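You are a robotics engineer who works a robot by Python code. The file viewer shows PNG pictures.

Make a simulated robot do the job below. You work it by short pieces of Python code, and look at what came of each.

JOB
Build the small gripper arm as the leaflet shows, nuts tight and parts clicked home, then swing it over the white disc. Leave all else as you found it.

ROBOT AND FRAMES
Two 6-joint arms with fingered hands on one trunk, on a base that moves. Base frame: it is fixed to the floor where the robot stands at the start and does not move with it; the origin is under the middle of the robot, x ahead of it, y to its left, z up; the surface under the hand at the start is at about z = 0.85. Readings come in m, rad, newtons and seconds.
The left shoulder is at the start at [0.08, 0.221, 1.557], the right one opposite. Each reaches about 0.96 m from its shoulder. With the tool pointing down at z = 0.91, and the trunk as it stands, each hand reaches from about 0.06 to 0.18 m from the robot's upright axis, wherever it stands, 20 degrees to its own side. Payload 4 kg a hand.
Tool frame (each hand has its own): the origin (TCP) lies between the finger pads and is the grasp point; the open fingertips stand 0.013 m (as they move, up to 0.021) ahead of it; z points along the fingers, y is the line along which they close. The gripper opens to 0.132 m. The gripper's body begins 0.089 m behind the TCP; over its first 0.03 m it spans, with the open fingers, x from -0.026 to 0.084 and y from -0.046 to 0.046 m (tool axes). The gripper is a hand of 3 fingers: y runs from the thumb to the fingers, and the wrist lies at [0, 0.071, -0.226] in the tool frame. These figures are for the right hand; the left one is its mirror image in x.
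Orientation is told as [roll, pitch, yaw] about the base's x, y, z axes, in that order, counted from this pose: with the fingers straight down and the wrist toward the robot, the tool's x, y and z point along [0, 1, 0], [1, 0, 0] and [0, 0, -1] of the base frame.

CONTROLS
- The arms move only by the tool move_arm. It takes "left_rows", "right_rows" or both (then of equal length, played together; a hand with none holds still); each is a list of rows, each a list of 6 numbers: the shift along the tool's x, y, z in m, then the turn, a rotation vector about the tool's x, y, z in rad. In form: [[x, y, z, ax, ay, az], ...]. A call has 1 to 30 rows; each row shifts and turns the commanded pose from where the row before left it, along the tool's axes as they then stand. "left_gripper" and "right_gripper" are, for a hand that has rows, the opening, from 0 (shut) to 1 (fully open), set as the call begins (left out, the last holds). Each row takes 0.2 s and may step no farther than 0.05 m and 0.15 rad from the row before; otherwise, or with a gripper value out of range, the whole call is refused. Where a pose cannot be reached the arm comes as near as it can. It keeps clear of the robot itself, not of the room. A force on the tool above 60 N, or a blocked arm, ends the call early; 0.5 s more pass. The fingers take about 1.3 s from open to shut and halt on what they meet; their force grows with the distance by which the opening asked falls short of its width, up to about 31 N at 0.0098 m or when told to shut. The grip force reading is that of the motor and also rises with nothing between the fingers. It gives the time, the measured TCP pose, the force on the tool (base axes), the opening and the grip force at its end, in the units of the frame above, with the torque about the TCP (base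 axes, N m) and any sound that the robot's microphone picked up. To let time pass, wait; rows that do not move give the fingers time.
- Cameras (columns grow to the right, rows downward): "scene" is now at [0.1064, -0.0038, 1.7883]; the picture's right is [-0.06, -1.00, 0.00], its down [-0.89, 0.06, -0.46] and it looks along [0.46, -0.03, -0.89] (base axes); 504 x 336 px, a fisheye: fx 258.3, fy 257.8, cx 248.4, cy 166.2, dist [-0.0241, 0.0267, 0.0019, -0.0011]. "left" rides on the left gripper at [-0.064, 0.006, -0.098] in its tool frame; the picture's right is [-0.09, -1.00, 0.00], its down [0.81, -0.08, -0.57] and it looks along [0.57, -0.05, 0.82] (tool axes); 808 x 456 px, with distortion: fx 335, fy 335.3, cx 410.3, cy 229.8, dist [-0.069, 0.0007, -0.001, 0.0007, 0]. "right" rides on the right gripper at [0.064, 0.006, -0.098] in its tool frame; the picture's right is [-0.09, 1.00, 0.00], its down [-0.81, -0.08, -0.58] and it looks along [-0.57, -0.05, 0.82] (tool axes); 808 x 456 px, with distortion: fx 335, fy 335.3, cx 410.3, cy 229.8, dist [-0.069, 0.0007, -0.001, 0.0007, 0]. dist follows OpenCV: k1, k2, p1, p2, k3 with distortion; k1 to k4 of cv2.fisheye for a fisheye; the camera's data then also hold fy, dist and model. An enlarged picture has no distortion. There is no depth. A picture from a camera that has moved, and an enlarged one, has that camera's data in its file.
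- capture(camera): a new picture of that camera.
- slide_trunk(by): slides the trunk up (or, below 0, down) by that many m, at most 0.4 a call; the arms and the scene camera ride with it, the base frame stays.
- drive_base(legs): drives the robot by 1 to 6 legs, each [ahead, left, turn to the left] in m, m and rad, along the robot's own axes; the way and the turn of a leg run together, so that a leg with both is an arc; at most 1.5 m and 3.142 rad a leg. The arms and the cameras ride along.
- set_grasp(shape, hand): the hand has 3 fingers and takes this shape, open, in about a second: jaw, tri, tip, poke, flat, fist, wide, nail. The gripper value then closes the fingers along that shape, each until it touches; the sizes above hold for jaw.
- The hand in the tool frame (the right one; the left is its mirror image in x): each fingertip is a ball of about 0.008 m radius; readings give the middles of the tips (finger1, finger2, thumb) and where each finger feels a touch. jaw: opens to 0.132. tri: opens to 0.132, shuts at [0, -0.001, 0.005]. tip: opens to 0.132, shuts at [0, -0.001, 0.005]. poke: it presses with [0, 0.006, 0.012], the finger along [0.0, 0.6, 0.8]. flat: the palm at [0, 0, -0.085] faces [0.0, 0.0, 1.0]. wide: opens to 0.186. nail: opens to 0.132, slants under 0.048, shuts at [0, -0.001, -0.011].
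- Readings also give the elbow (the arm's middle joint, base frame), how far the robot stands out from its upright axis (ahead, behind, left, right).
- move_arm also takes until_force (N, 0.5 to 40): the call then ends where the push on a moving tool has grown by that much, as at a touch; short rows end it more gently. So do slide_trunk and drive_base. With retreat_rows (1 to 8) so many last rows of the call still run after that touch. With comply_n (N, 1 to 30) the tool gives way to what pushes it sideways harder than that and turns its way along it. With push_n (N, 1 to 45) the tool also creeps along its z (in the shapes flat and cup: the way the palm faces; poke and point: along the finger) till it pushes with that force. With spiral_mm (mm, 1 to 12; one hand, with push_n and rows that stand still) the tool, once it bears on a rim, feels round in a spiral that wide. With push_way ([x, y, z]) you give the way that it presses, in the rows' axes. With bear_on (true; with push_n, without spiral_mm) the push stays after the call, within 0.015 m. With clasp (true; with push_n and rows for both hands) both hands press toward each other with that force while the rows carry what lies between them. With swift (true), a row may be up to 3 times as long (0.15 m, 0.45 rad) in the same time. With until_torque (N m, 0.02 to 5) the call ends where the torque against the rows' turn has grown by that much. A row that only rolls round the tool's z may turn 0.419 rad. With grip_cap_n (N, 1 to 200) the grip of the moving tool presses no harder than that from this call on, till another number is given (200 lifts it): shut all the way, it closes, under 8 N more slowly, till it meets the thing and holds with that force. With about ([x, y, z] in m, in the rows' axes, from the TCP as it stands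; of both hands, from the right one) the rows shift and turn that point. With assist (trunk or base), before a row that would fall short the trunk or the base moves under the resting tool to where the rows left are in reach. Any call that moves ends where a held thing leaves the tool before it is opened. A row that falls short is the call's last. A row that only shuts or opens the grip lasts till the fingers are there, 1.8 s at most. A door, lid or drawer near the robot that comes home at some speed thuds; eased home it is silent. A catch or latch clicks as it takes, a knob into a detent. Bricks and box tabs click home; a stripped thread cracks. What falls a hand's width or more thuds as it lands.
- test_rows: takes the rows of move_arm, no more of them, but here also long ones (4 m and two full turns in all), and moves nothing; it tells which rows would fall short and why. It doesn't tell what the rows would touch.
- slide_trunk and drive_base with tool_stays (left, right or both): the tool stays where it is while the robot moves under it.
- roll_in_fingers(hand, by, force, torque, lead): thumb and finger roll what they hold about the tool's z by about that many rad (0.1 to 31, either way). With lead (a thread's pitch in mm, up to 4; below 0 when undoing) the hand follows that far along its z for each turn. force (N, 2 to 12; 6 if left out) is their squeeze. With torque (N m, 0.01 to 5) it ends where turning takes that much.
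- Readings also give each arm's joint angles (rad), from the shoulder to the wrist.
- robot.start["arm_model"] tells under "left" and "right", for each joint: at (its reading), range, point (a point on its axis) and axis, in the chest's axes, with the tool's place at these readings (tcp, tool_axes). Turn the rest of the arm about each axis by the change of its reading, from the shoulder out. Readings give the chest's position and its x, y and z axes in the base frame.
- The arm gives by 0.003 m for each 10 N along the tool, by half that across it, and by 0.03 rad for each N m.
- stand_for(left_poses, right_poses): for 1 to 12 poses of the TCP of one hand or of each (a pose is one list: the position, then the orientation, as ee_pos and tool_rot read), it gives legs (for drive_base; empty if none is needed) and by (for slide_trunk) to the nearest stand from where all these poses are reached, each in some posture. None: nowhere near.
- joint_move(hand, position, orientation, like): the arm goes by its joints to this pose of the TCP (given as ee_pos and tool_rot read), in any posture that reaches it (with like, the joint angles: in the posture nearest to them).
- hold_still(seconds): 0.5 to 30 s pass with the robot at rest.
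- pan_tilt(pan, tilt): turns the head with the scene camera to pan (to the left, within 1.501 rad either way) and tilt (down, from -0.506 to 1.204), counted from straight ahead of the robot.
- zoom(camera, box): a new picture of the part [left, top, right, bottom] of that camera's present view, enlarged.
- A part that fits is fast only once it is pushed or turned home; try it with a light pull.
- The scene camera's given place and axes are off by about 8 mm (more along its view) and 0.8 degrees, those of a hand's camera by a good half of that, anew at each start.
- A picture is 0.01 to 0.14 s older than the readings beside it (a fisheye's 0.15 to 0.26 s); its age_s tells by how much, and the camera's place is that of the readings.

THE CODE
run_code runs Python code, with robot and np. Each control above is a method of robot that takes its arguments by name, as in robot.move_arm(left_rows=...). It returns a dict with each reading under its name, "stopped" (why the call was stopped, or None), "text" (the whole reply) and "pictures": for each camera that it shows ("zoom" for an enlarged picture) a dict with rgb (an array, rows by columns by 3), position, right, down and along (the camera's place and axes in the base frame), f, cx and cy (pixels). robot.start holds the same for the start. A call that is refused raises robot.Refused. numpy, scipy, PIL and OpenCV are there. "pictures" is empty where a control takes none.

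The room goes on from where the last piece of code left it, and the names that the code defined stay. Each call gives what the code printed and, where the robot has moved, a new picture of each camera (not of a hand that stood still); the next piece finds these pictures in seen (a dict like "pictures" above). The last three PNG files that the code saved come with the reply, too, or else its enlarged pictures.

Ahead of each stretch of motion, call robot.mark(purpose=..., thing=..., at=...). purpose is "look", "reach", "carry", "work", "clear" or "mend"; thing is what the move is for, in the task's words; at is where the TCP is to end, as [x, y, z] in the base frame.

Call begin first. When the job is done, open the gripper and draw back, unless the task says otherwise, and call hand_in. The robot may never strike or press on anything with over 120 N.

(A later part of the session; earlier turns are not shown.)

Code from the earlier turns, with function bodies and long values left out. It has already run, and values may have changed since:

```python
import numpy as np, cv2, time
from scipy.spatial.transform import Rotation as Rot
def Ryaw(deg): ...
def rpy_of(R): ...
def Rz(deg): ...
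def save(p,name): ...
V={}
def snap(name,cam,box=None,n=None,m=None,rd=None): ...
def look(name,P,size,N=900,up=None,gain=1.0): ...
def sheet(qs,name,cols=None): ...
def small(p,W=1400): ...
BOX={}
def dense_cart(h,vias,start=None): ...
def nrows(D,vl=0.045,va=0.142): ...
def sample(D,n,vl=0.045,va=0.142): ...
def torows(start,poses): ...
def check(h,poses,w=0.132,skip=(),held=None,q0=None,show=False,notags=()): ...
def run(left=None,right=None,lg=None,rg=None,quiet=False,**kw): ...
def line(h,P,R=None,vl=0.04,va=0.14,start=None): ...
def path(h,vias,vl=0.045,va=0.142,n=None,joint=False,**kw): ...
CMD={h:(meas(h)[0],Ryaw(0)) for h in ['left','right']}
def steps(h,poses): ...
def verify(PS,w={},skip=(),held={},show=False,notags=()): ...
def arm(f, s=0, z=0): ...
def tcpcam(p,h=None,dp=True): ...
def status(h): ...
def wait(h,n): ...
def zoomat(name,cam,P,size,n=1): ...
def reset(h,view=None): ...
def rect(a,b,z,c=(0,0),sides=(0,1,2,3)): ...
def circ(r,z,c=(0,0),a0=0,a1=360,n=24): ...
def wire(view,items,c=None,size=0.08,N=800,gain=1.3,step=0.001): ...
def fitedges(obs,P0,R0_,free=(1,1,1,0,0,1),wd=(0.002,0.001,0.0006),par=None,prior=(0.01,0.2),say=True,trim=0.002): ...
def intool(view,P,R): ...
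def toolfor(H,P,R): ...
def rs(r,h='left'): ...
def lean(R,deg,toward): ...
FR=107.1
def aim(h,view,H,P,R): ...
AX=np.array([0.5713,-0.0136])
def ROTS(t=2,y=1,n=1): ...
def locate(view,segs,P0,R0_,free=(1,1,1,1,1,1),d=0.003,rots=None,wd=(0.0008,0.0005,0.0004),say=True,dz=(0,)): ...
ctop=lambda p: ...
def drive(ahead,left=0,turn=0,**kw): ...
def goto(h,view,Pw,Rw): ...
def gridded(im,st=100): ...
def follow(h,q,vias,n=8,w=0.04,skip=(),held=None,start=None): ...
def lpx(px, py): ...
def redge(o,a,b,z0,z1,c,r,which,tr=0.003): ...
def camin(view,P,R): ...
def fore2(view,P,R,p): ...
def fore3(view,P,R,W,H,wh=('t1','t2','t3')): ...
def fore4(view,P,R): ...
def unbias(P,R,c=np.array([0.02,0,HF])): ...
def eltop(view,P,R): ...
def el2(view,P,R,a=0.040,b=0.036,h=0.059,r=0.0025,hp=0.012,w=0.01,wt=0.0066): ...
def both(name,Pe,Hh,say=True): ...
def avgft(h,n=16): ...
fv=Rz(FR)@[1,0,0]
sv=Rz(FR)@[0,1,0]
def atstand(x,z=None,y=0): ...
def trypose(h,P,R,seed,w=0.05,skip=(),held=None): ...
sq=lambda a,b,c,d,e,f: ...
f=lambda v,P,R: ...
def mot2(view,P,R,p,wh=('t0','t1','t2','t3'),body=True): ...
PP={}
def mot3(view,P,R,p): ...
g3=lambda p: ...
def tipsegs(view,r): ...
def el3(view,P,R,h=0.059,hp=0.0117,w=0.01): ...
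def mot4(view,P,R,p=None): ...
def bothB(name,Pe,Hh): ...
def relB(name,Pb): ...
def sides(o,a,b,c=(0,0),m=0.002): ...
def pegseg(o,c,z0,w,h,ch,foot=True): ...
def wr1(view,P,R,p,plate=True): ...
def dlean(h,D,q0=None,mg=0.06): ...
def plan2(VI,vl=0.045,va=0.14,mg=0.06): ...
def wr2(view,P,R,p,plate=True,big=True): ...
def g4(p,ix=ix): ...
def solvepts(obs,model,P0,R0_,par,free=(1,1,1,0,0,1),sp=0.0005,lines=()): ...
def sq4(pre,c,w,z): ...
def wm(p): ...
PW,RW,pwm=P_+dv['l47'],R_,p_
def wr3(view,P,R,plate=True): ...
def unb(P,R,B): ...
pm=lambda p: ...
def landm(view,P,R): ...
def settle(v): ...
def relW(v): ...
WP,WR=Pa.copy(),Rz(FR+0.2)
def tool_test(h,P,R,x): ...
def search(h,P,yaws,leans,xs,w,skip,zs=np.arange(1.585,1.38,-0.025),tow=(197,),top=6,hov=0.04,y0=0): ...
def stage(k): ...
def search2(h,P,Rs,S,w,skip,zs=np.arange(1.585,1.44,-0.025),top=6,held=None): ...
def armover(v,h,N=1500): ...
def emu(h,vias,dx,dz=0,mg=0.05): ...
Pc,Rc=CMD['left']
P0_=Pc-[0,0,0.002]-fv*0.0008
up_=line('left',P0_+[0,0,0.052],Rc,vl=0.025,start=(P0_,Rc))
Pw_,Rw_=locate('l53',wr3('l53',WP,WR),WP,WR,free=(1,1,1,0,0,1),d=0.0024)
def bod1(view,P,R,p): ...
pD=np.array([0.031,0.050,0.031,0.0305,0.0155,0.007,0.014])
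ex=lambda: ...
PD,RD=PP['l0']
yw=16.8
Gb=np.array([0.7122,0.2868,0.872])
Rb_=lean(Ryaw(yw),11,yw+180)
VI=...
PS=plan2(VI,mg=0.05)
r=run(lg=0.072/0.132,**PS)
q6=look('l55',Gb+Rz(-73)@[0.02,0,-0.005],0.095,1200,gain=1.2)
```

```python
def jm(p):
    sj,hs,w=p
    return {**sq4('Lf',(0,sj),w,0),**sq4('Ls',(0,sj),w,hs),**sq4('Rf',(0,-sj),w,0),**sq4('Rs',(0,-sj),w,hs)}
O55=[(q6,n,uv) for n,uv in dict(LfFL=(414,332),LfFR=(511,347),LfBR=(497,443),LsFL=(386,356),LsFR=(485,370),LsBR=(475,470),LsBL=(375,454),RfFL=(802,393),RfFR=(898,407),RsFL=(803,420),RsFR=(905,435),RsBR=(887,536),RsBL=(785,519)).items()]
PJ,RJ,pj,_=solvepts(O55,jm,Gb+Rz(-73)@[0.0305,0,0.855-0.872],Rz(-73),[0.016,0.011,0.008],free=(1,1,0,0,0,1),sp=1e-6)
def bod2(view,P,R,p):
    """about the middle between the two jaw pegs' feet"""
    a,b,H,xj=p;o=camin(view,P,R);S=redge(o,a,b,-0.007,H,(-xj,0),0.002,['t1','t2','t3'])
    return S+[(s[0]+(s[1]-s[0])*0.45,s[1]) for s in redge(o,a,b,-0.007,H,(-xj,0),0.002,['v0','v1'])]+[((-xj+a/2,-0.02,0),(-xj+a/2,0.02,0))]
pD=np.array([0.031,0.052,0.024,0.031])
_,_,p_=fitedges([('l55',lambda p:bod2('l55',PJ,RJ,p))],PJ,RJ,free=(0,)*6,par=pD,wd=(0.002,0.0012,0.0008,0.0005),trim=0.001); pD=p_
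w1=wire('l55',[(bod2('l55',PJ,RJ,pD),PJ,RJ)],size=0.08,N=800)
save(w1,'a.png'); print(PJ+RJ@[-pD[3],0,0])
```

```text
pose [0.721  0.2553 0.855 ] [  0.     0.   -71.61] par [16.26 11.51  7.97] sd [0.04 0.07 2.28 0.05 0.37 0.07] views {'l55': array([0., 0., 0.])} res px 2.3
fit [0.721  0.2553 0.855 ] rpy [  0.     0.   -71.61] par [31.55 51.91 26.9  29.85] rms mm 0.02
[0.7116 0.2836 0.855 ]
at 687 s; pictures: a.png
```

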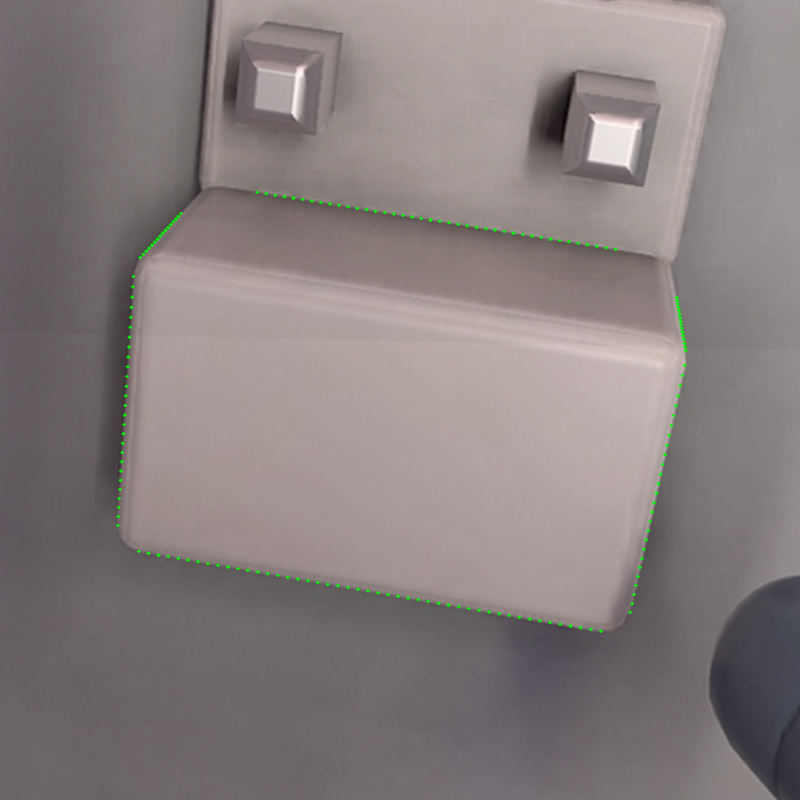

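```python
yw=18.4; Gb=np.r_[(PJ+RJ@[-0.0303,-0.001,0])[:2],0.872]; Rb_=lean(Ryaw(yw),10.5,yw+180)
Pc,Rc=goto('left','l55',Gb,Rb_); Pn=CMD['left'][0]
ps=path('left',[(np.r_[Pc[:2],Pn[2]-0.018],Rc),(Pc,Rc)],vl=0.015); verify({'left':ps},skip=('table','body'))
r=run(left=ps,until_force=5)
snap('l56','left',box=[290,0,600,330],n=1,m=2); settle('l56'); status('left'); print(intool('l56',PJ+RJ@[-0.0303,0,0.017],RJ)[0])
q7=look('l56',Gb+Rz(-73)@[0.02,0,-0.005],0.095,1200,gain=1.2); save(gridded(q7['rgb']),'a.png')
```

```text
left 5 rows; joint margin 0.13, largest joint step 0.09 bad [] clearance (0.0245, 'wall', 'wrist', 0) end q [ 0.13  0.6   0.59  0.09 -1.69  0.17]
arm to arm 0.3417 [(np.float64(0.0129), np.float64(0.0171))]
every row is in reach
t=689.8 stopped: None {'left_touch': [None, None, [0.0006, -0.0492, 0.0124]], 'right_touch': [[0.0109, 0.008, 0.0044], [-0.0116, 0.0076, 0.0045], [0.0001, -0.0105, 0.0027]], "left joints allow a turn about the tool's z of": [3.316, -2.793]}
  left [0.7114 0.2821 0.8723] [ -0.11 -10.37  18.33] err mm [ 2.  -0.4 -0.2] F [-0.6, 0.3, 2.5] M [-0.04, 0.06, -0.02] w 0.0698 grip 0.0 q [ 0.13  0.58  0.61  0.09 -1.7   0.18] chest z 1.5583
left cam tcp [0.7104 0.2828 0.8726] [ -0.17 -10.26  18.25] | read [0.7114 0.2821 0.8723] [ -0.11 -10.37  18.33] | cmd [0.7094 0.2825 0.8725] [ -0.11 -10.48  18.24] | cam-cmd [0.9 0.3 0.1] read-cmd [ 2.  -0.4 -0.2]
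[0.0013 0.001  0.0006]
at 690 s; pictures: scene, left, a.png
```

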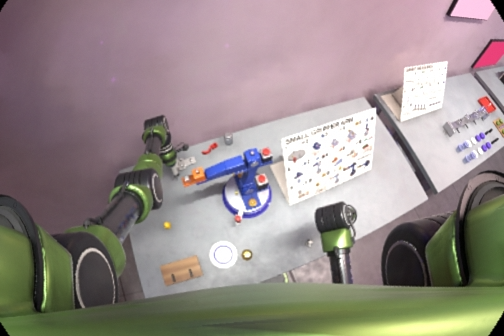

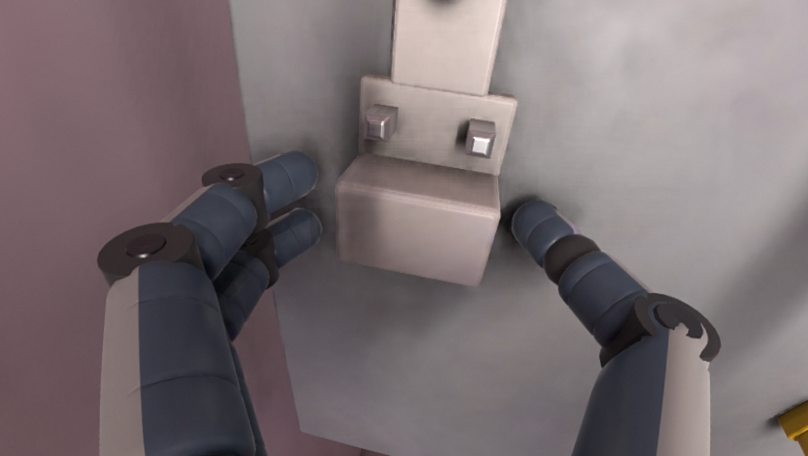

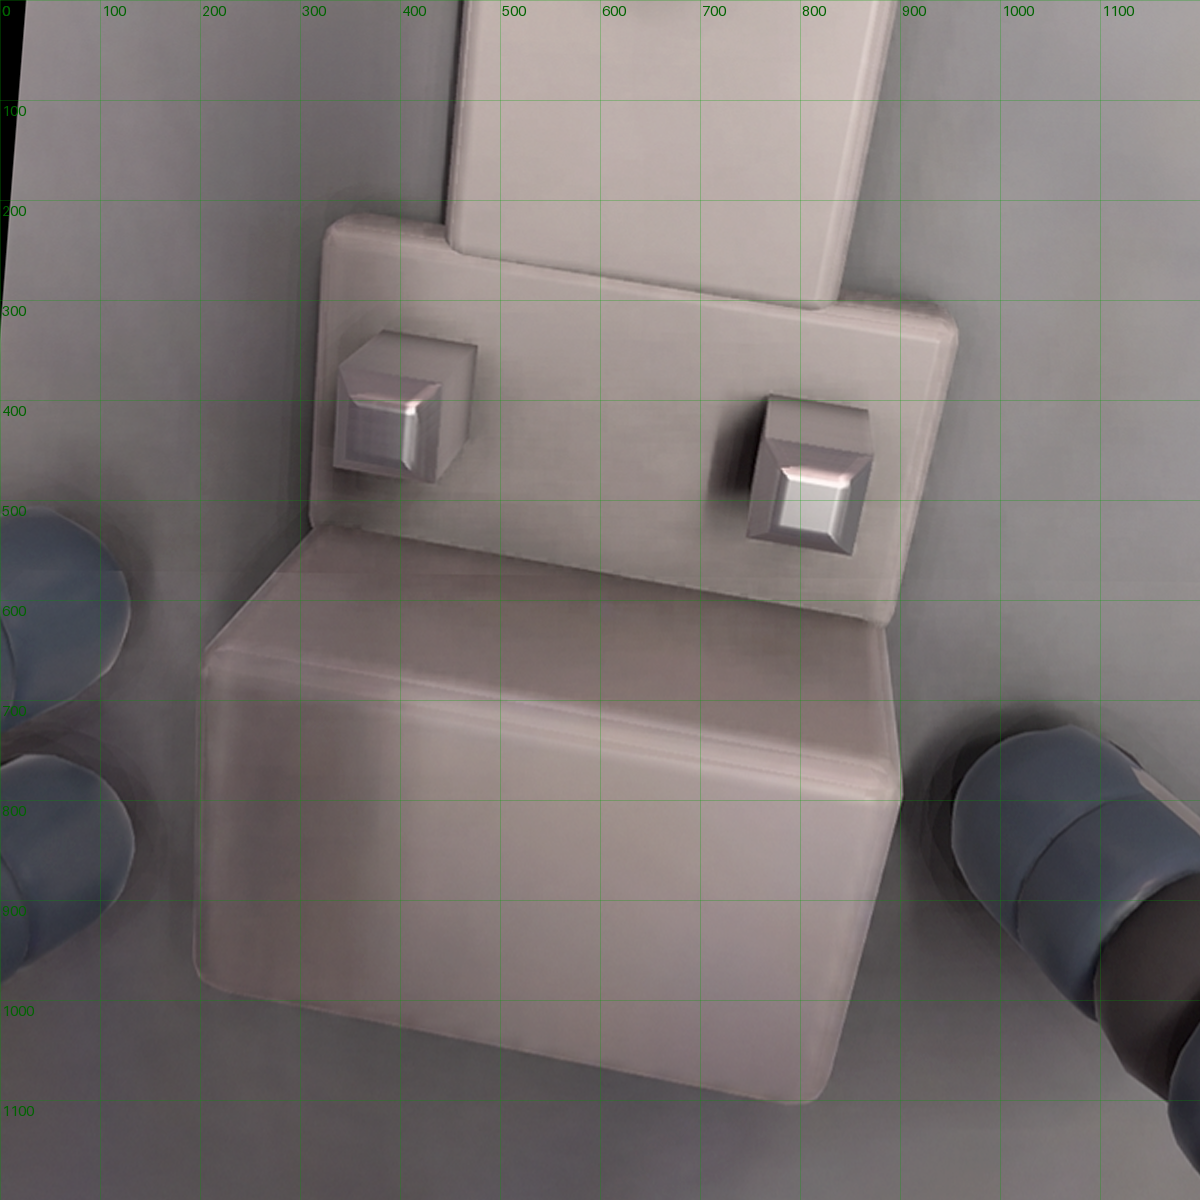

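```python
O56=[(q7,n,uv) for n,uv in dict(LfFL=(382,331),LfFR=(477,346),LfBR=(469,437),LsFL=(339,366),LsFR=(441,383),LsBR=(435,483),LsBL=(333,467),RfFL=(768,394),RfFR=(866,409),RsFL=(766,437),RsFR=(873,455),RsBR=(852,555),RsBL=(747,537)).items()]
PJ,RJ,pj,dv=solvepts(O55+O56,jm,PJ,RJ,pj,free=(1,1,1,0,0,1),sp=0.0004)
for v in ('l55','l56'): fitedges([(v,lambda p:bod2(v,PJ+dv[v],RJ,np.r_[p[0],p[1],0.027,p[2]]))],PJ+dv[v],RJ,free=(0,)*6,par=pD[[0,1,3]],wd=(0.001,0.0006,0.0005),trim=0.001)
Pc,Rc=CMD['left']; Pn=Pc+[0,0,0.003]
r=run(left=[(Pn,Rc)],quiet=True)
r=run(left=wait('left',1),lg=0)
snap('l57','left',box=[290,0,600,330],n=1,m=2); settle('l57')
q8=look('l57',Gb+Rz(-73)@[0.02,0,-0.005],0.095,1200,gain=1.2); save(gridded(q8['rgb']),'a.png')
```

```text
pose [0.7213 0.2543 0.8569] [  0.     0.   -71.65] par [16.02 11.77  7.88] sd [0.39 0.82 2.11 1.61 0.25 0.28 0.13] views {'l55': array([-0.3 ,  0.54, -0.02]), 'l56': array([ 0.3 , -0.54,  0.02])} res px 3.0
fit [0.721  0.2549 0.8569] rpy [  0.     0.   -71.65] par [30.94 51.18 29.42] rms mm 0.03
fit [0.7216 0.2538 0.8569] rpy [  0.     0.   -71.65] par [30.45 51.13 29.16] rms mm 0.03
t=692.3 stopped: None {'left_mean force': [0.16, -0.03, 0.13], 'left_touch': [[-0.0121, 0.0267, 0.0029], [0.0121, 0.0269, 0.004], [-0.0002, -0.0256, 0.004]], 'right_mean force': [-0.11, 0.03, -0.09], 'right_touch': [[0.0111, 0.0085, 0.004], [-0.0124, 0.0079, 0.0045], [0.0003, -0.0105, 0.0029]], "left joints allow a turn about the tool's z of": [3.316, -2.793]}
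  left [0.7113 0.2825 0.8733] [ -0.23 -10.49  18.33] err mm [ 1.9 -0.  -2.2] F [0.2, 0.2, 0.2] M [0.03, 0.0, 0.0] w 0.048 grip 31.4 q [ 0.13  0.58  0.63  0.1  -1.71  0.18] chest z 1.5582
at 692 s; pictures: scene, left, a.png
```

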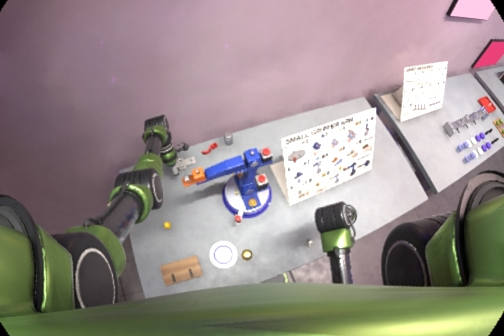

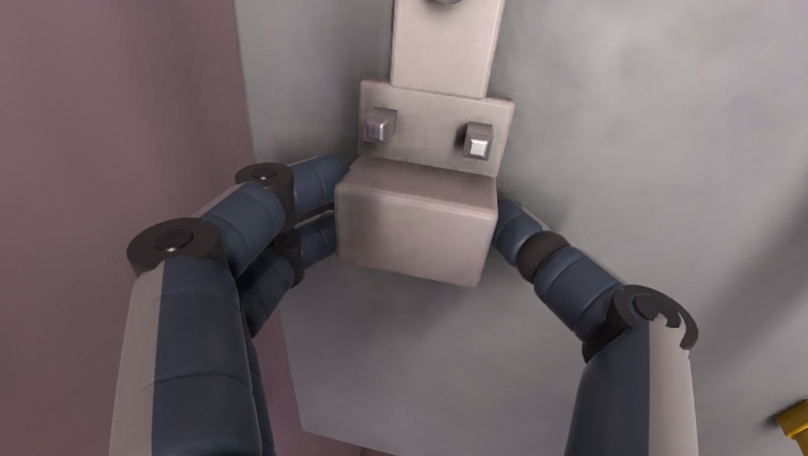

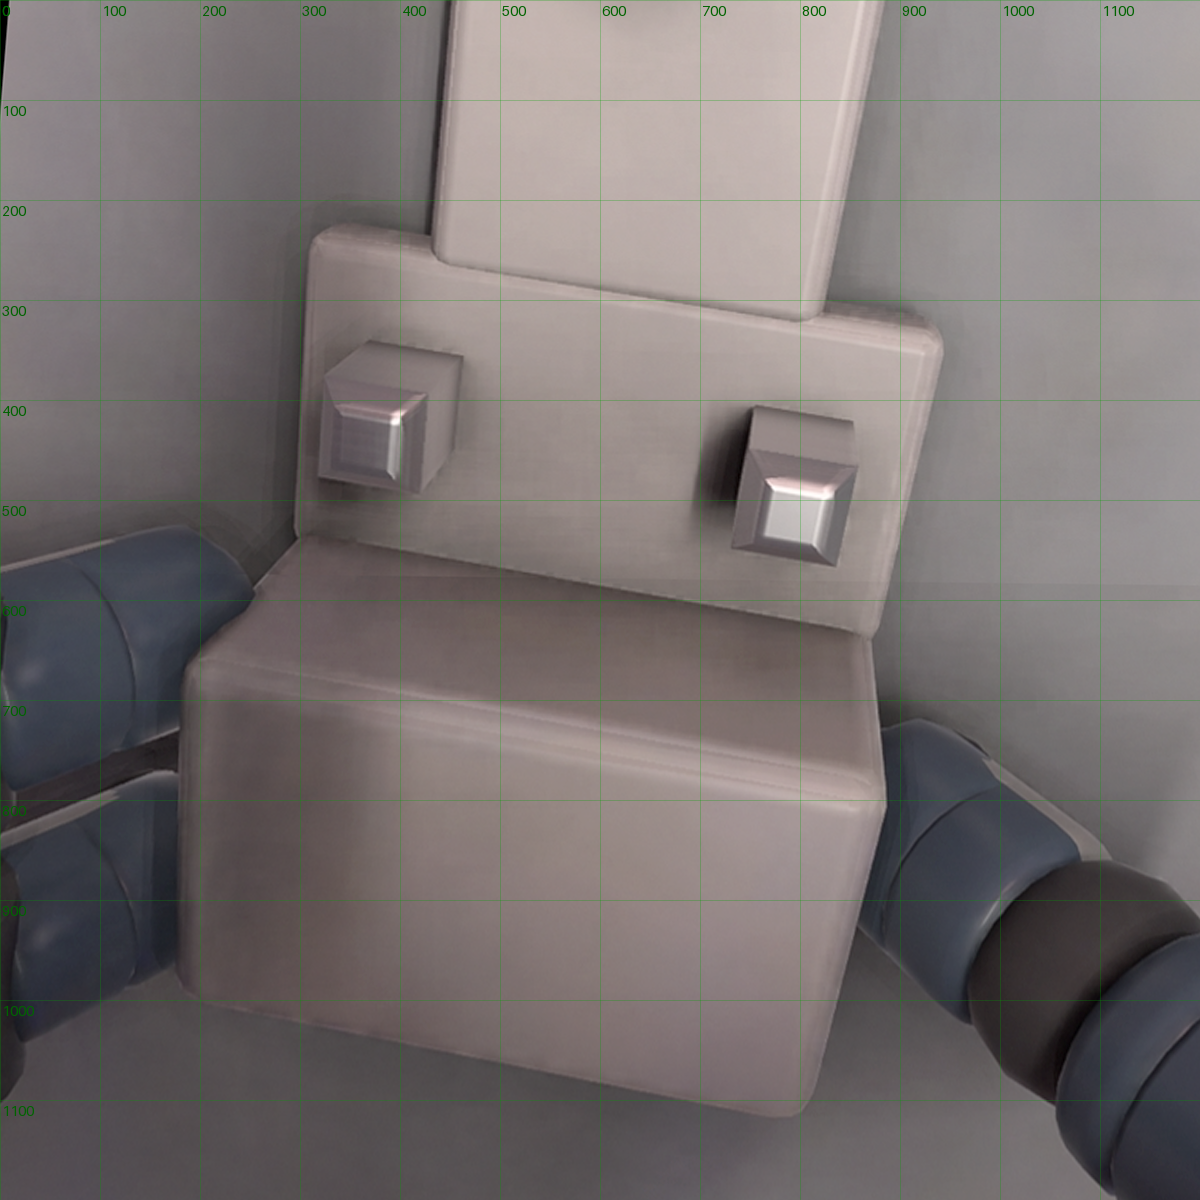

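```python
pD=np.array([0.0306,0.0512,0.027,0.0293]); SJ=0.016
def bod3(view,P,R):
    a,b,H,xj=pD;o=camin(view,P,R);S=redge(o,a,b,-0.007,H,(-xj,0),0.002,['t1','t2','t3'])
    S+=[((-xj+a/2,-0.02,0),(-xj+a/2,0.02,0))]
    for sg in(1,-1):S+=pegseg(o,(0,sg*SJ),0,pj[2],pj[1]+0.002,0.002)
    return S
P_,R_=locate('l57',bod3('l57',PJ,RJ),PJ+dv['l56'],RJ,d=0.0024,rots=ROTS(1,1)); HJ=intool('l57',P_,R_); print(HJ[0],Rot.from_matrix(HJ[1]@np.diag([-1,1,-1])).as_rotvec(degrees=True))
save(wire('l57',[(bod3('l57',P_,R_),P_,R_)],size=0.085,N=900),'a.png')
XS=0.0298; TB=0.0072   # socket behind the jaw pegs; the plate's thickness
BOX.pop('body',None); hd_=[(HJ[0]+HJ[1]@v,r_) for v,r_ in [((-0.03,0.012,0.01),0.021),((-0.03,-0.012,0.01),0.021),((0,0.015,0.003),0.014),((0,-0.015,0.003),0.014),((0.025,0,-0.002),0.015),((0.05,0,0),0.017)]]
WP=arm(0.1476,0.0012,1.1275)
Pt,Rt=toolfor(HJ,WP+WR@[0.0364+XS+0.012,-0.003,0.027+0.012+TB],WR); Pc,Rc=CMD['left']; print(Pt,np.degrees(rpy_of(Rt)))
VI={'left':[(Pc+[-0.006,0,0.04],Rc),([0.685,0.30,0.98],lean(Ryaw(-10),10,197)),([0.675,0.305,1.07],Ryaw(-65)),([0.635,0.265,1.17],Ryaw(-125)),(Pt-sv*0.05+fv*0.015+[0,0,0.012],lean(Ryaw(-158),7,17)),(Pt,Rt)]}
D=dlean('left',dense_cart('left',VI['left']),mg=0.05); print(nrows(D,0.049,0.149)); ps=sample(D,30,0.049,0.149); print(steps('left',ps))
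Q=check('left',ps,0.05,skip=('table',),held=hd_,show=True); print(robot.test_rows(left_rows=torows(CMD['left'],ps))['text'][:200])
```

```text
fit [0.7223 0.255  0.8574] rpy [  0.12  -0.2  -71.52] par [] rms mm 0.04
[-0.0294 -0.0013  0.0166] [10.2723 -0.0916 -0.1837]
[0.5166 0.1751 1.1903] [   0.1092  -10.2721 -162.894 ]
27
(np.float64(0.0376), np.float64(0.1309))
0 [0.7083 0.2825 0.884 ] [ -0. -10.  18.] [ 0.13  0.56  0.7   0.09 -1.76  0.18] True 0.24 (0.0269, 'wall', 'wrist')
1 [0.7045 0.2825 0.9096] [ -0. -10.  18.] [ 0.13  0.5   0.88  0.1  -1.88  0.19] True 0.12 (0.0305, 'wall', 'wrist')
2 [0.6986 0.2846 0.9349] [ -0. -14.  16.] [ 0.13  0.4   1.12  0.07 -1.96  0.16] True 0.05 (0.0511, 'm_wr2', 'fore')
3 [0.6941 0.2888 0.9491] [  1. -19.  10.] [ 0.13  0.31  1.28  0.   -1.96  0.06] True 0.05 (0.05, 'm_wr2', 'fore')
4 [0.6902 0.2937 0.9604] [  4. -22.   3.] [ 0.12  0.27  1.38 -0.08 -1.96 -0.05] True 0.05 (0.0508, 'm_wr2', 'fore')
5 [0.687  0.2979 0.9707] [  7. -23.  -5.] [ 0.11  0.24  1.45 -0.17 -1.96 -0.18] True 0.05 (0.0513, 'm_wr2', 'fore')
6 [0.6845 0.3003 0.9831] [ 10. -23. -14.] [ 0.1   0.21  1.51 -0.25 -1.96 -0.31] True 0.05 (0.053, 'm_wr2', 'fore')
7 [0.6827 0.3014 0.9967] [ 13. -22. -22.] [ 0.09  0.2   1.57 -0.32 -1.96 -0.45] True 0.05 (0.0555, 'm_wr2', 'fore')
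8 [0.6814 0.3025 1.0093] [ 15. -21. -29.] [ 0.08  0.19  1.61 -0.39 -1.96 -0.58] True 0.05 (0.0572, 'm_wr2', 'fore')
9 [0.6804 0.3033 1.0211] [ 17. -18. -37.] [ 0.07  0.19  1.64 -0.47 -1.96 -0.72] True 0.05 (0.0579, 'm_wr2', 'fore')
10 [0.6794 0.304  1.0323] [ 18. -14. -43.] [ 0.05  0.2   1.66 -0.55 -1.96 -0.85] True 0.05 (0.0579, 'm_wr2', 'fore')
11 [0.6785 0.3045 1.0431] [ 18. -10. -50.] [ 0.04  0.21  1.67 -0.62 -1.96 -0.99] True 0.05 (0.0576, 'm_wr2', 'fore')
12 [0.6773 0.3048 1.0538] [ 16.  -6. -56.] [ 0.02  0.22  1.68 -0.69 -1.96 -1.13] True 0.05 (0.0579, 'm_wr2', 'fore')
13 [0.6759 0.305  1.0643] [ 14.  -3. -62.] [ 0.01  0.24  1.68 -0.74 -1.96 -1.28] True 0.05 (0.0597, 'm_wr2', 'fore')
14 [0.6741 0.3048 1.0749] [ 10.  -0. -68.] [ 0.01  0.26  1.68 -0.77 -1.96 -1.43] True 0.05 (0.0637, 'm_wr2', 'fore')
15 [0.6719 0.3036 1.0859] [  6.   1. -74.] [ 0.01  0.29  1.69 -0.78 -1.96 -1.58] True 0.05 (0.0693, 'm_wr2', 'fore')
16 [0.6691 0.3013 1.0975] [  2.   1. -81.] [ 0.02  0.31  1.7  -0.77 -1.96 -1.73] True 0.05 (0.0728, 'm_wr2', 'fore')
17 [0.6655 0.2976 1.11  ] [  0.   0. -88.] [ 0.01  0.31  1.73 -0.76 -1.94 -1.87] True 0.06 (0.0768, 'm_wr2', 'fore')
18 [0.6609 0.2925 1.1236] [  0.   0. -95.] [ 0.    0.29  1.8  -0.75 -1.91 -1.99] True 0.1 (0.0816, 'm_wr2', 'fore')
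19 [0.6556 0.2865 1.1367] [   0.    0. -103.] [-0.01  0.27  1.88 -0.72 -1.88 -2.11] True 0.13 (0.087, 'm_wr2', 'fore')
20 [0.6495 0.2798 1.149 ] [   0.    0. -110.] [-0.02  0.25  1.94 -0.68 -1.85 -2.22] True 0.16 (0.0931, 'm_wr2', 'fore')
21 [0.6426 0.2725 1.1603] [   0.    0. -118.] [-0.02  0.23  2.01 -0.64 -1.83 -2.33] True 0.18 (0.0993, 'm_wr2', 'finger')
22 [0.6349 0.2649 1.1701] [  -0.   -0. -125.] [-0.03  0.21  2.07 -0.59 -1.81 -2.43] True 0.2 (0.092, 'm_wr2', 'tip')
23 [0.6251 0.2561 1.1792] [  -0.   -1. -133.] [-0.04  0.19  2.14 -0.52 -1.81 -2.54] True 0.2 (0.0833, 'm_wr2', 'tip')
24 [0.6125 0.2453 1.188 ] [  -0.   -2. -140.] [-0.04  0.18  2.19 -0.45 -1.82 -2.64] True 0.19 (0.0721, 'm_wr2', 'tip')
25 [0.5963 0.2322 1.1956] [  -0.   -3. -147.] [-0.06  0.16  2.25 -0.38 -1.86 -2.73] True 0.15 (0.0582, 'm_wr2', 'tip')
26 [0.5748 0.2154 1.2012] [  -1.   -6. -154.] [-0.08  0.14  2.31 -0.31 -1.91 -2.8 ] True 0.1 (0.04, 'm_wr2', 'held')
27 [0.5444 0.1934 1.1994] [  -0.   -8. -160.] [-0.13  0.09  2.37 -0.27 -1.95 -2.84] True 0.05 (0.0183, 'm_wr2', 'held')
28 [0.5235 0.1797 1.1927] [   0.   -9. -162.] [-0.17  0.04  2.41 -0.25 -1.96 -2.82] True 0.05 (0.0108, 'm_wr2', 'held')
29 [0.5166 0.1751 1.1903] [   0.   -9. -163.] [-0.18  0.02  2.43 -0.25 -1.96 -2.81] True 0.05 (0.0085, 'm_wr2', 'held')
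left 30 rows; joint margin 0.05, largest joint step 0.24 bad [] clearance (0.0085, 'm_wr2', 'held', 29) end q [-0.18  0.02  2.43 -0.25 -1.96 -2.81]
every row is in reach
left fingertips at the last pose, as now bent (base frame): [[0.483, 0.176, 1.19], [0.49, 0.154, 1.19], [0.546, 0.183, 1.182]]
at 692 s; pictures: scene, a.png
```

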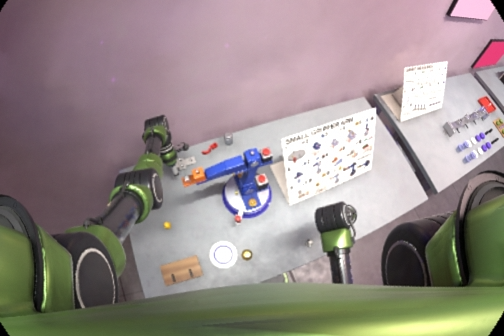

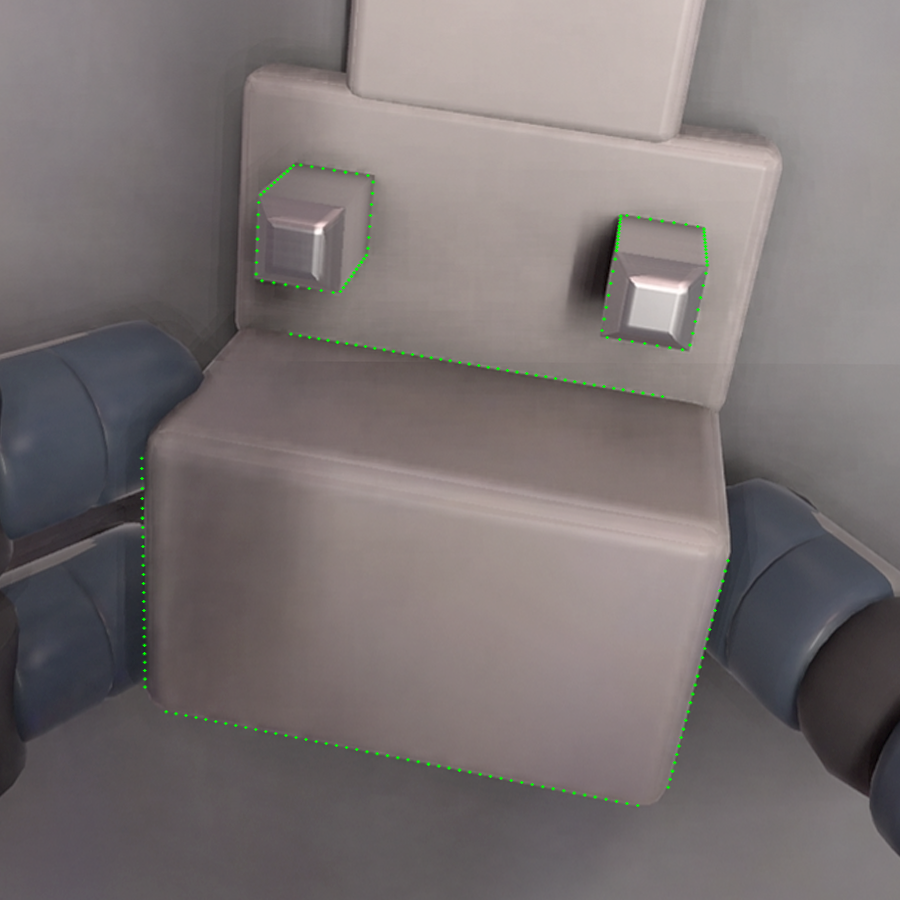

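```python
Pt=Pt+[0,0,0.002]; VI['left'][-1]=(Pt,Rt)
D=dlean('left',dense_cart('left',VI['left']),mg=0.05); ps=sample(D,29,0.049,0.149); print(steps('left',ps))
robot.mark(purpose='carry',thing='grey gripper body',at=[float(v) for v in toolfor(HJ,WP+WR@[0.0364+XS,0,0.009+TB],WR)[0]])
r=run(left=ps)
snap('l58','left',box=[290,0,600,420],n=1,m=3); settle('l58'); save(small(V['l58'],1000),'a.png'); status('left')
```

```text
(np.float64(0.0383), np.float64(0.1358))
t=698.5 stopped: None {'left_touch': [[-0.0105, 0.0266, 0.0038], [0.0119, 0.0275, 0.0037], [-0.0001, -0.0264, 0.004]], 'right_touch': [[0.0113, 0.0078, 0.0042], [-0.0117, 0.008, 0.0038], [-0.0006, -0.0101, 0.003]], "left joints allow a turn about the tool's z of": [0.175, -0.175]}
  left [0.5177 0.1749 1.191 ] [   0.34   -9.11 -162.61] err mm [ 1.1 -0.2 -1.3] F [0.1, 0.5, 0.6] M [0.0, -0.01, 0.01] w 0.048 grip 31.5 q [-0.18  0.02  2.44 -0.26 -1.96 -2.81] chest z 1.5588
left cam tcp [0.5167 0.1759 1.1918] [   0.36   -9.14 -162.65] | read [0.5177 0.1749 1.191 ] [   0.34   -9.11 -162.61] | cmd [0.5166 0.1751 1.1923] [   0.46   -9.08 -162.95] | cam-cmd [ 0.1  0.7 -0.5] read-cmd [ 1.1 -0.2 -1.3]
at 699 s; pictures: scene, left, a.png
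```

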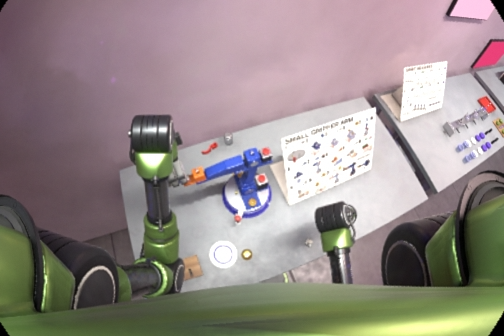

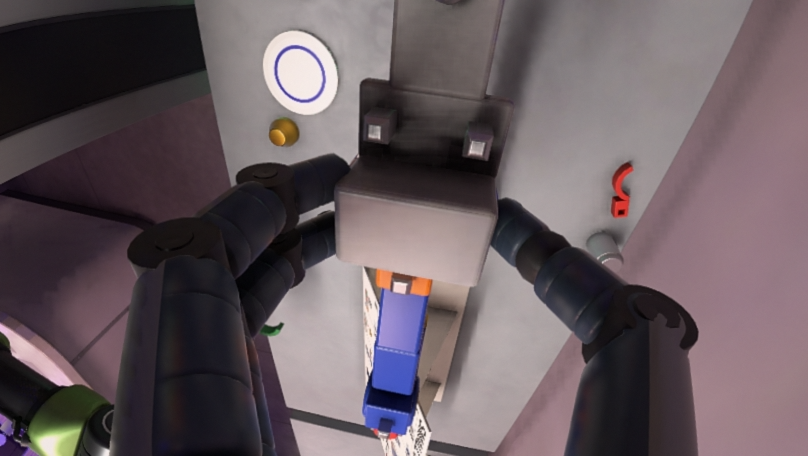

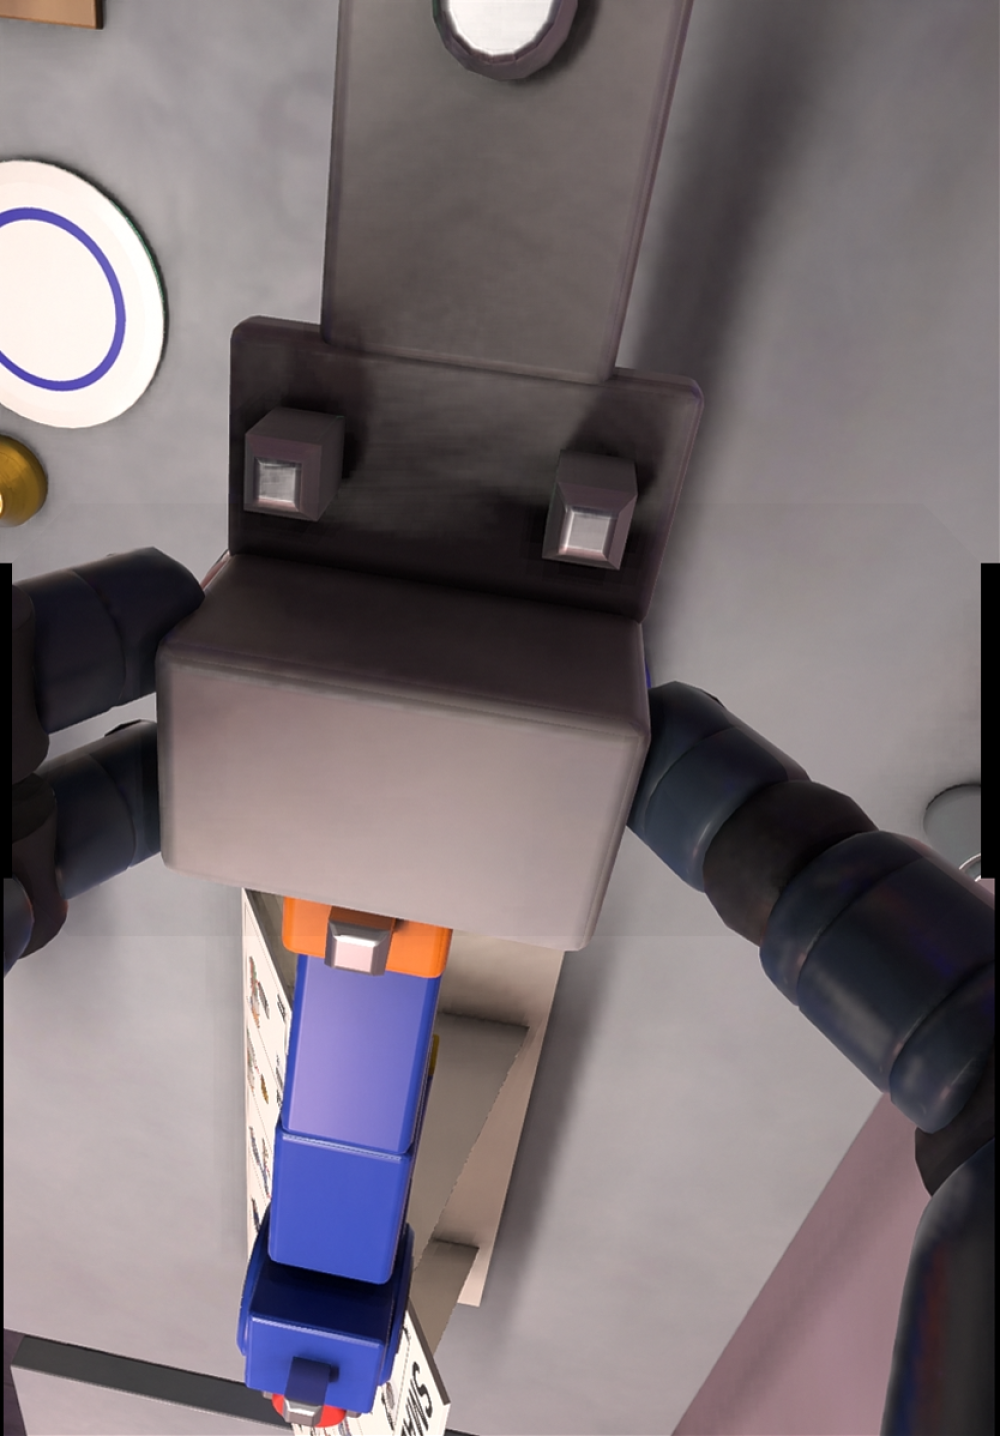

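```python
def wrl(view,P,R):
    a=b=0.030;hW,xp,hs,hb,ws=pwm;o=camin(view,P,R);m=lambda s,u:s[0]+(s[1]-s[0])*u
    t1,t2,t3=redge(o,a,b,0,hW,(0,0),0.002,['t1','t2','t3'])
    return [(m(t1,.5),m(t1,1)),(m(t3,0),m(t3,.5)),(m(t2,0),m(t2,.22)),(m(t2,.78),m(t2,1))]+rect(ws,ws,hW+hs,sides=(1,3))+rect(0.0075,0.0075,hW+hs+0.002,sides=(2,))
def bothD(v,Pw,say=True):
    Pt_,Rt_=tcpcam(v); Ph,Rh=Pt_+Rt_@HJ[0],Rt_@HJ[1]
    Pa,Ra=locate(v,bod3(v,Ph,Rh),Ph,Rh,d=0.0006)
    Pb,Rb=locate(v,wrl(v,Pw,WR),Pw,WR,free=(1,1,1,0,0,0),d=0.0021,wd=(0.0008,0.0005,0.0004,0.0004)); print('wrist',(Rz(-FR)@(Pb-np.r_[AX,0])*1000).round(2))
    for nm,(P_,R_) in (('fit',(Pa,Ra)),('kept',(Ph,Rh))): print(nm,'socket minus peg top',(WR.T@(P_+R_@[-XS,0,-TB]-(Pb+WR@[0.0364,0,0.027]))*1000).round(2),Rot.from_matrix(WR.T@R_).as_rotvec(degrees=True).round(2))
    save(wire(v,[(wrl(v,Pb,Rb),Pb,Rb),(bod3(v,Pa,Ra),Pa,Ra,(255,255,0))],c=Pa+Ra@[-0.035,0,0.02],size=0.1,N=1100,gain=1.5,step=0.0007),'a.png')
    return Pa,Ra,Pb
P53,_=locate('l53',wrl('l53',Pw_,Rw_),Pw_,Rw_,free=(1,1,1,0,0,0),d=0.0006,wd=(0.0008,0.0005,0.0004,0.0004)); print('bias of the short model',(WR.T@(P53-Pw_)*1000).round(2))
Pa,Ra,Pb=bothD('l58',WP)
```

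```text
fit [0.5265 0.126  1.1274] rpy [  0.     0.   107.48] par [] rms mm 0.04
bias of the short model [-0.59  0.   -1.03]
fit [0.5071 0.2029 1.1747] rpy [ -1.01   0.07 107.64] par [] rms mm 0.04
fit [0.5269 0.1244 1.1263] rpy [  0.    0.  107.3] par [] rms mm 0.04
wrist [ 144.91    1.83 1126.29]
fit socket minus peg top [14.68 -4.74 14.2 ] [-1.01  0.07  0.34]
kept socket minus peg top [14.63 -4.75 14.26] [-1.13  0.25  0.29]
at 699 s; pictures: a.png
```

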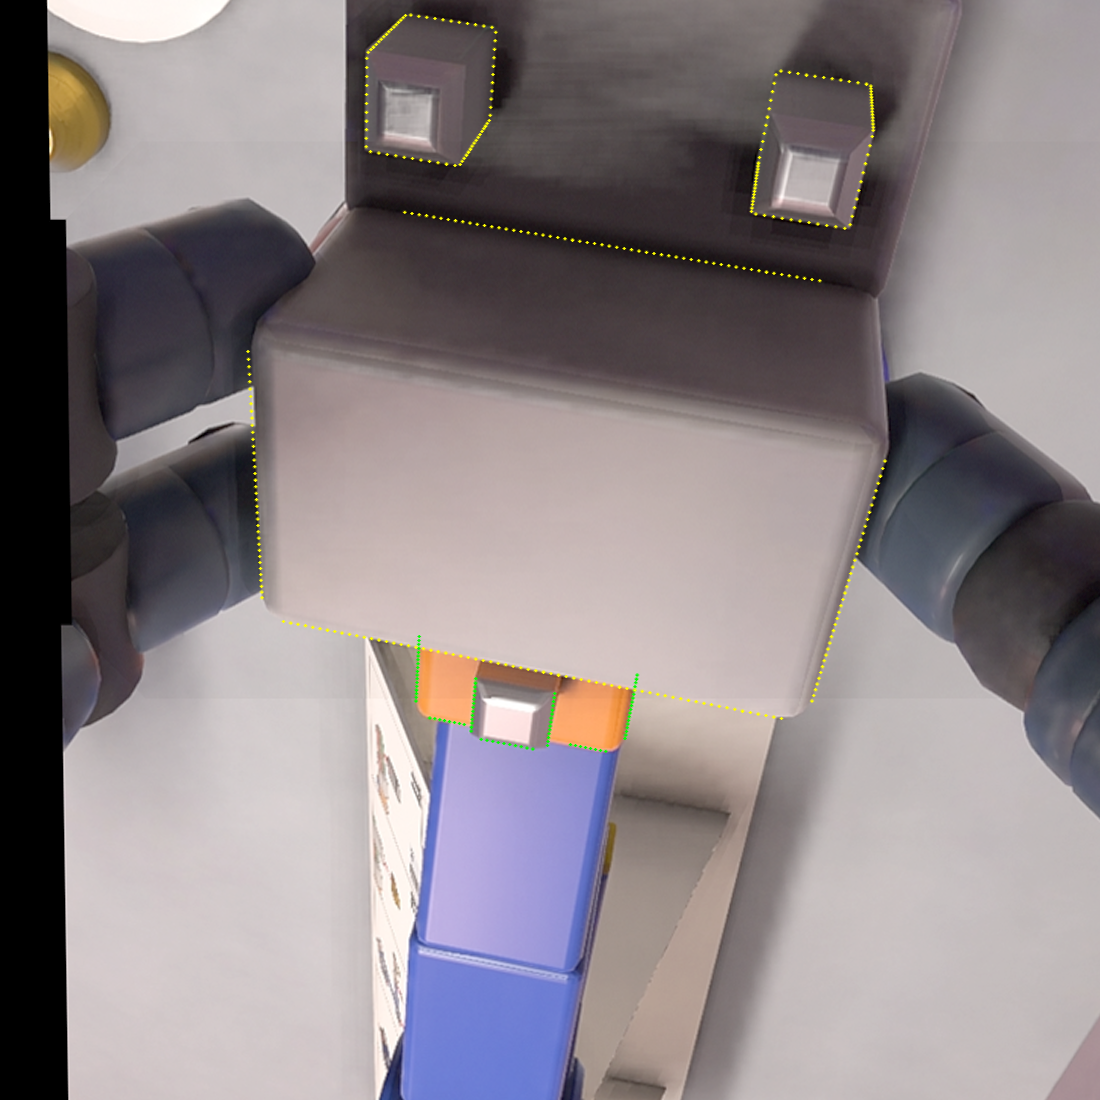

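```python
XS=0.0297; WP=arm(0.1462,0.0016,1.1275)
Pc,Rc=aim('left','l58',HJ,WP+WR@[0.0364+XS,0,0.027+0.0035+TB],WR)
ps=line('left',Pc,Rc,vl=0.006); verify({'left':ps},skip=('table','m_wr2'),held={'left':hd_})
r=run(left=ps,until_force=3)
snap('l59','left',box=[290,0,600,420],n=1,m=3); settle('l59'); Pa,Ra,Pb=bothD('l59',WP)
```

```text
left 4 rows; joint margin 0.05, largest joint step 0.02 bad [] clearance (0.0029, 'm_wr', 'held', 3) end q [-0.22  0.02  2.4  -0.26 -1.95 -2.78]
arm to arm 0.3059 [(np.float64(0.006), np.float64(0.0073))]
every row is in reach
t=699.9 stopped: None {'left_touch': [[-0.0115, 0.0269, 0.0038], [0.0132, 0.0263, 0.0042], [0.0006, -0.0261, 0.0039]], 'right_touch': [[0.0111, 0.0079, 0.0043], [-0.0114, 0.0079, 0.0037], [0.0002, -0.0104, 0.0029]], "left joints allow a turn about the tool's z of": [0.175, -0.175]}
  left [0.5192 0.1617 1.1823] [  -0.06  -10.14 -163.01] err mm [ 2.4  0.7 -0.4] F [0.8, 0.6, -0.2] M [-0.01, -0.03, 0.02] w 0.048 grip 30.8 q [-0.23  0.02  2.4  -0.27 -1.95 -2.78] chest z 1.5588
fit [0.5078 0.1892 1.1657] rpy [ -0.04  -0.36 107.23] par [] rms mm 0.06
fit [0.5268 0.1262 1.1271] rpy [  0.    0.  107.3] par [] rms mm 0.02
wrist [ 146.72    1.45 1127.1 ]
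fit socket minus peg top [-0.29 -0.6   4.17] [-0.04 -0.36 -0.07]
kept socket minus peg top [-0.35 -0.51  4.2 ] [-0.1  -0.12 -0.15]
at 700 s; pictures: scene, left, a.png
```

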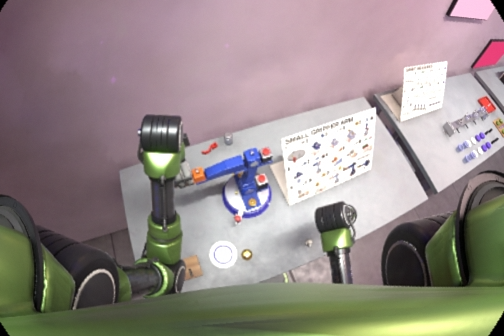

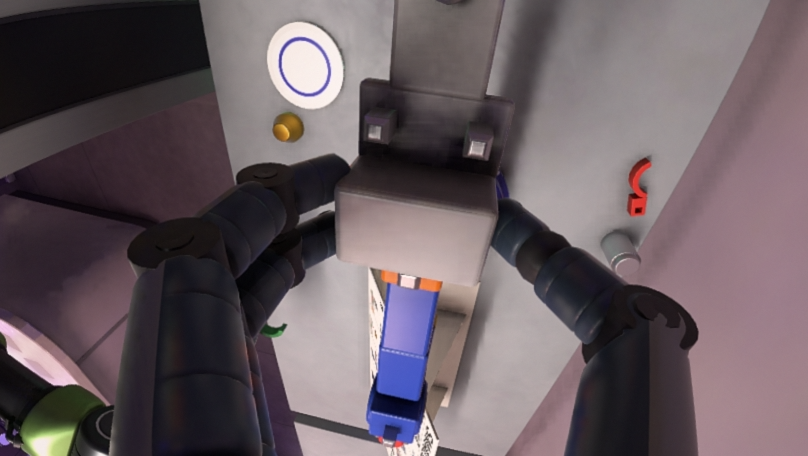

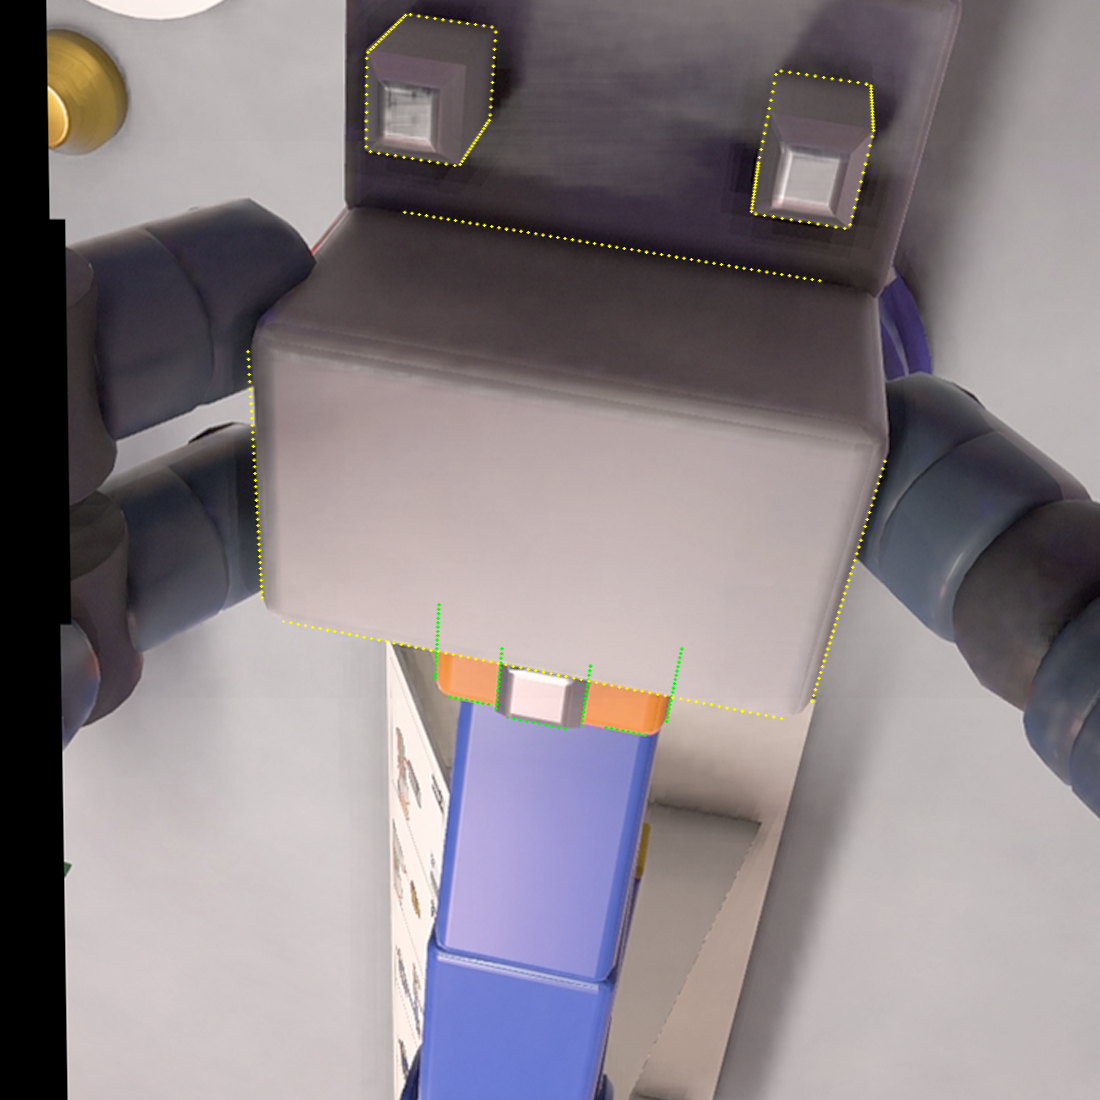

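```python
WP=arm(0.1468,0.0015,1.1274)
Pc,Rc=aim('left','l59',HJ,WP+WR@[0.0364+XS,0,0.027+0.002+TB],WR); print((Pc-CMD['left'][0])*1000)
robot.mark(purpose='work',thing='grey gripper body',at=[float(Pc[0]),float(Pc[1]),float(Pc[2]-0.02)])
ps=line('left',Pc,Rc,vl=0.0015)+[(Pc-[0,0,0.0012*k],Rc) for k in range(1,7)]+[(Pc-[0,0,0.0072+0.002*k],Rc) for k in range(1,4)]
r=run(left=ps,until_force=3); rs(r); print(Rz(-FR)@r['left_ft_force'])
snap('l60','left',box=[290,0,600,420],n=1,m=3); settle('l60'); Pa,Ra,Pb=bothD('l60',WP)
```

```text
[-0.6366  0.3078 -1.9114]
t=701.8 stopped: stopped in row 7 (left hand): the force on the tool changed by as much as was asked; the commanded pose now lies on the row's line, as far along as the tool got {'left_touch': [[-0.0121, 0.0271, 0.0048], [0.0116, 0.0281, 0.0035], [-0.0003, -0.0264, 0.0033]], 'right_touch': [[0.0114, 0.0082, 0.0037], [-0.0123, 0.0082, 0.0046], [-0.0006, -0.0099, 0.0026]], "left joints allow a turn about the tool's z of": [0.175, -0.175], 'stopped in row 7 (left hand)': "the force on the tool changed by as much as was asked; the commanded pose now lies on the row's line, as far along as the tool got"}
  left [0.5176 0.1621 1.1782] [   0.57  -10.31 -163.12] err mm [ 1.4  0.8 10.6] F [0.0, 0.7, -1.6] M [0.01, 0.01, -0.03] w 0.048 grip 31.5 q [-0.22  0.    2.4  -0.26 -1.93 -2.77] chest z 1.5588
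t 701.8 z [0.5176, 0.1621, 1.1782] F [0.0, 0.7, -1.6] mean None M [0.01, 0.01, -0.03] heard None stopped in row 7 (left hand): the force on the tool changed 
[ 0.6691 -0.2058 -1.6   ]
fit [0.5074 0.1896 1.1612] rpy [  0.35  -0.32 107.17] par [] rms mm 0.04
fit [0.5267 0.1261 1.1266] rpy [  0.    0.  107.3] par [] rms mm 0.05
wrist [ 146.6     1.55 1126.64]
fit socket minus peg top [ 0.41 -0.32  0.17] [ 0.35 -0.32 -0.13]
kept socket minus peg top [ 0.2  -0.26  0.26] [ 0.11  0.35 -0.12]
at 702 s; pictures: scene, left, a.png
```

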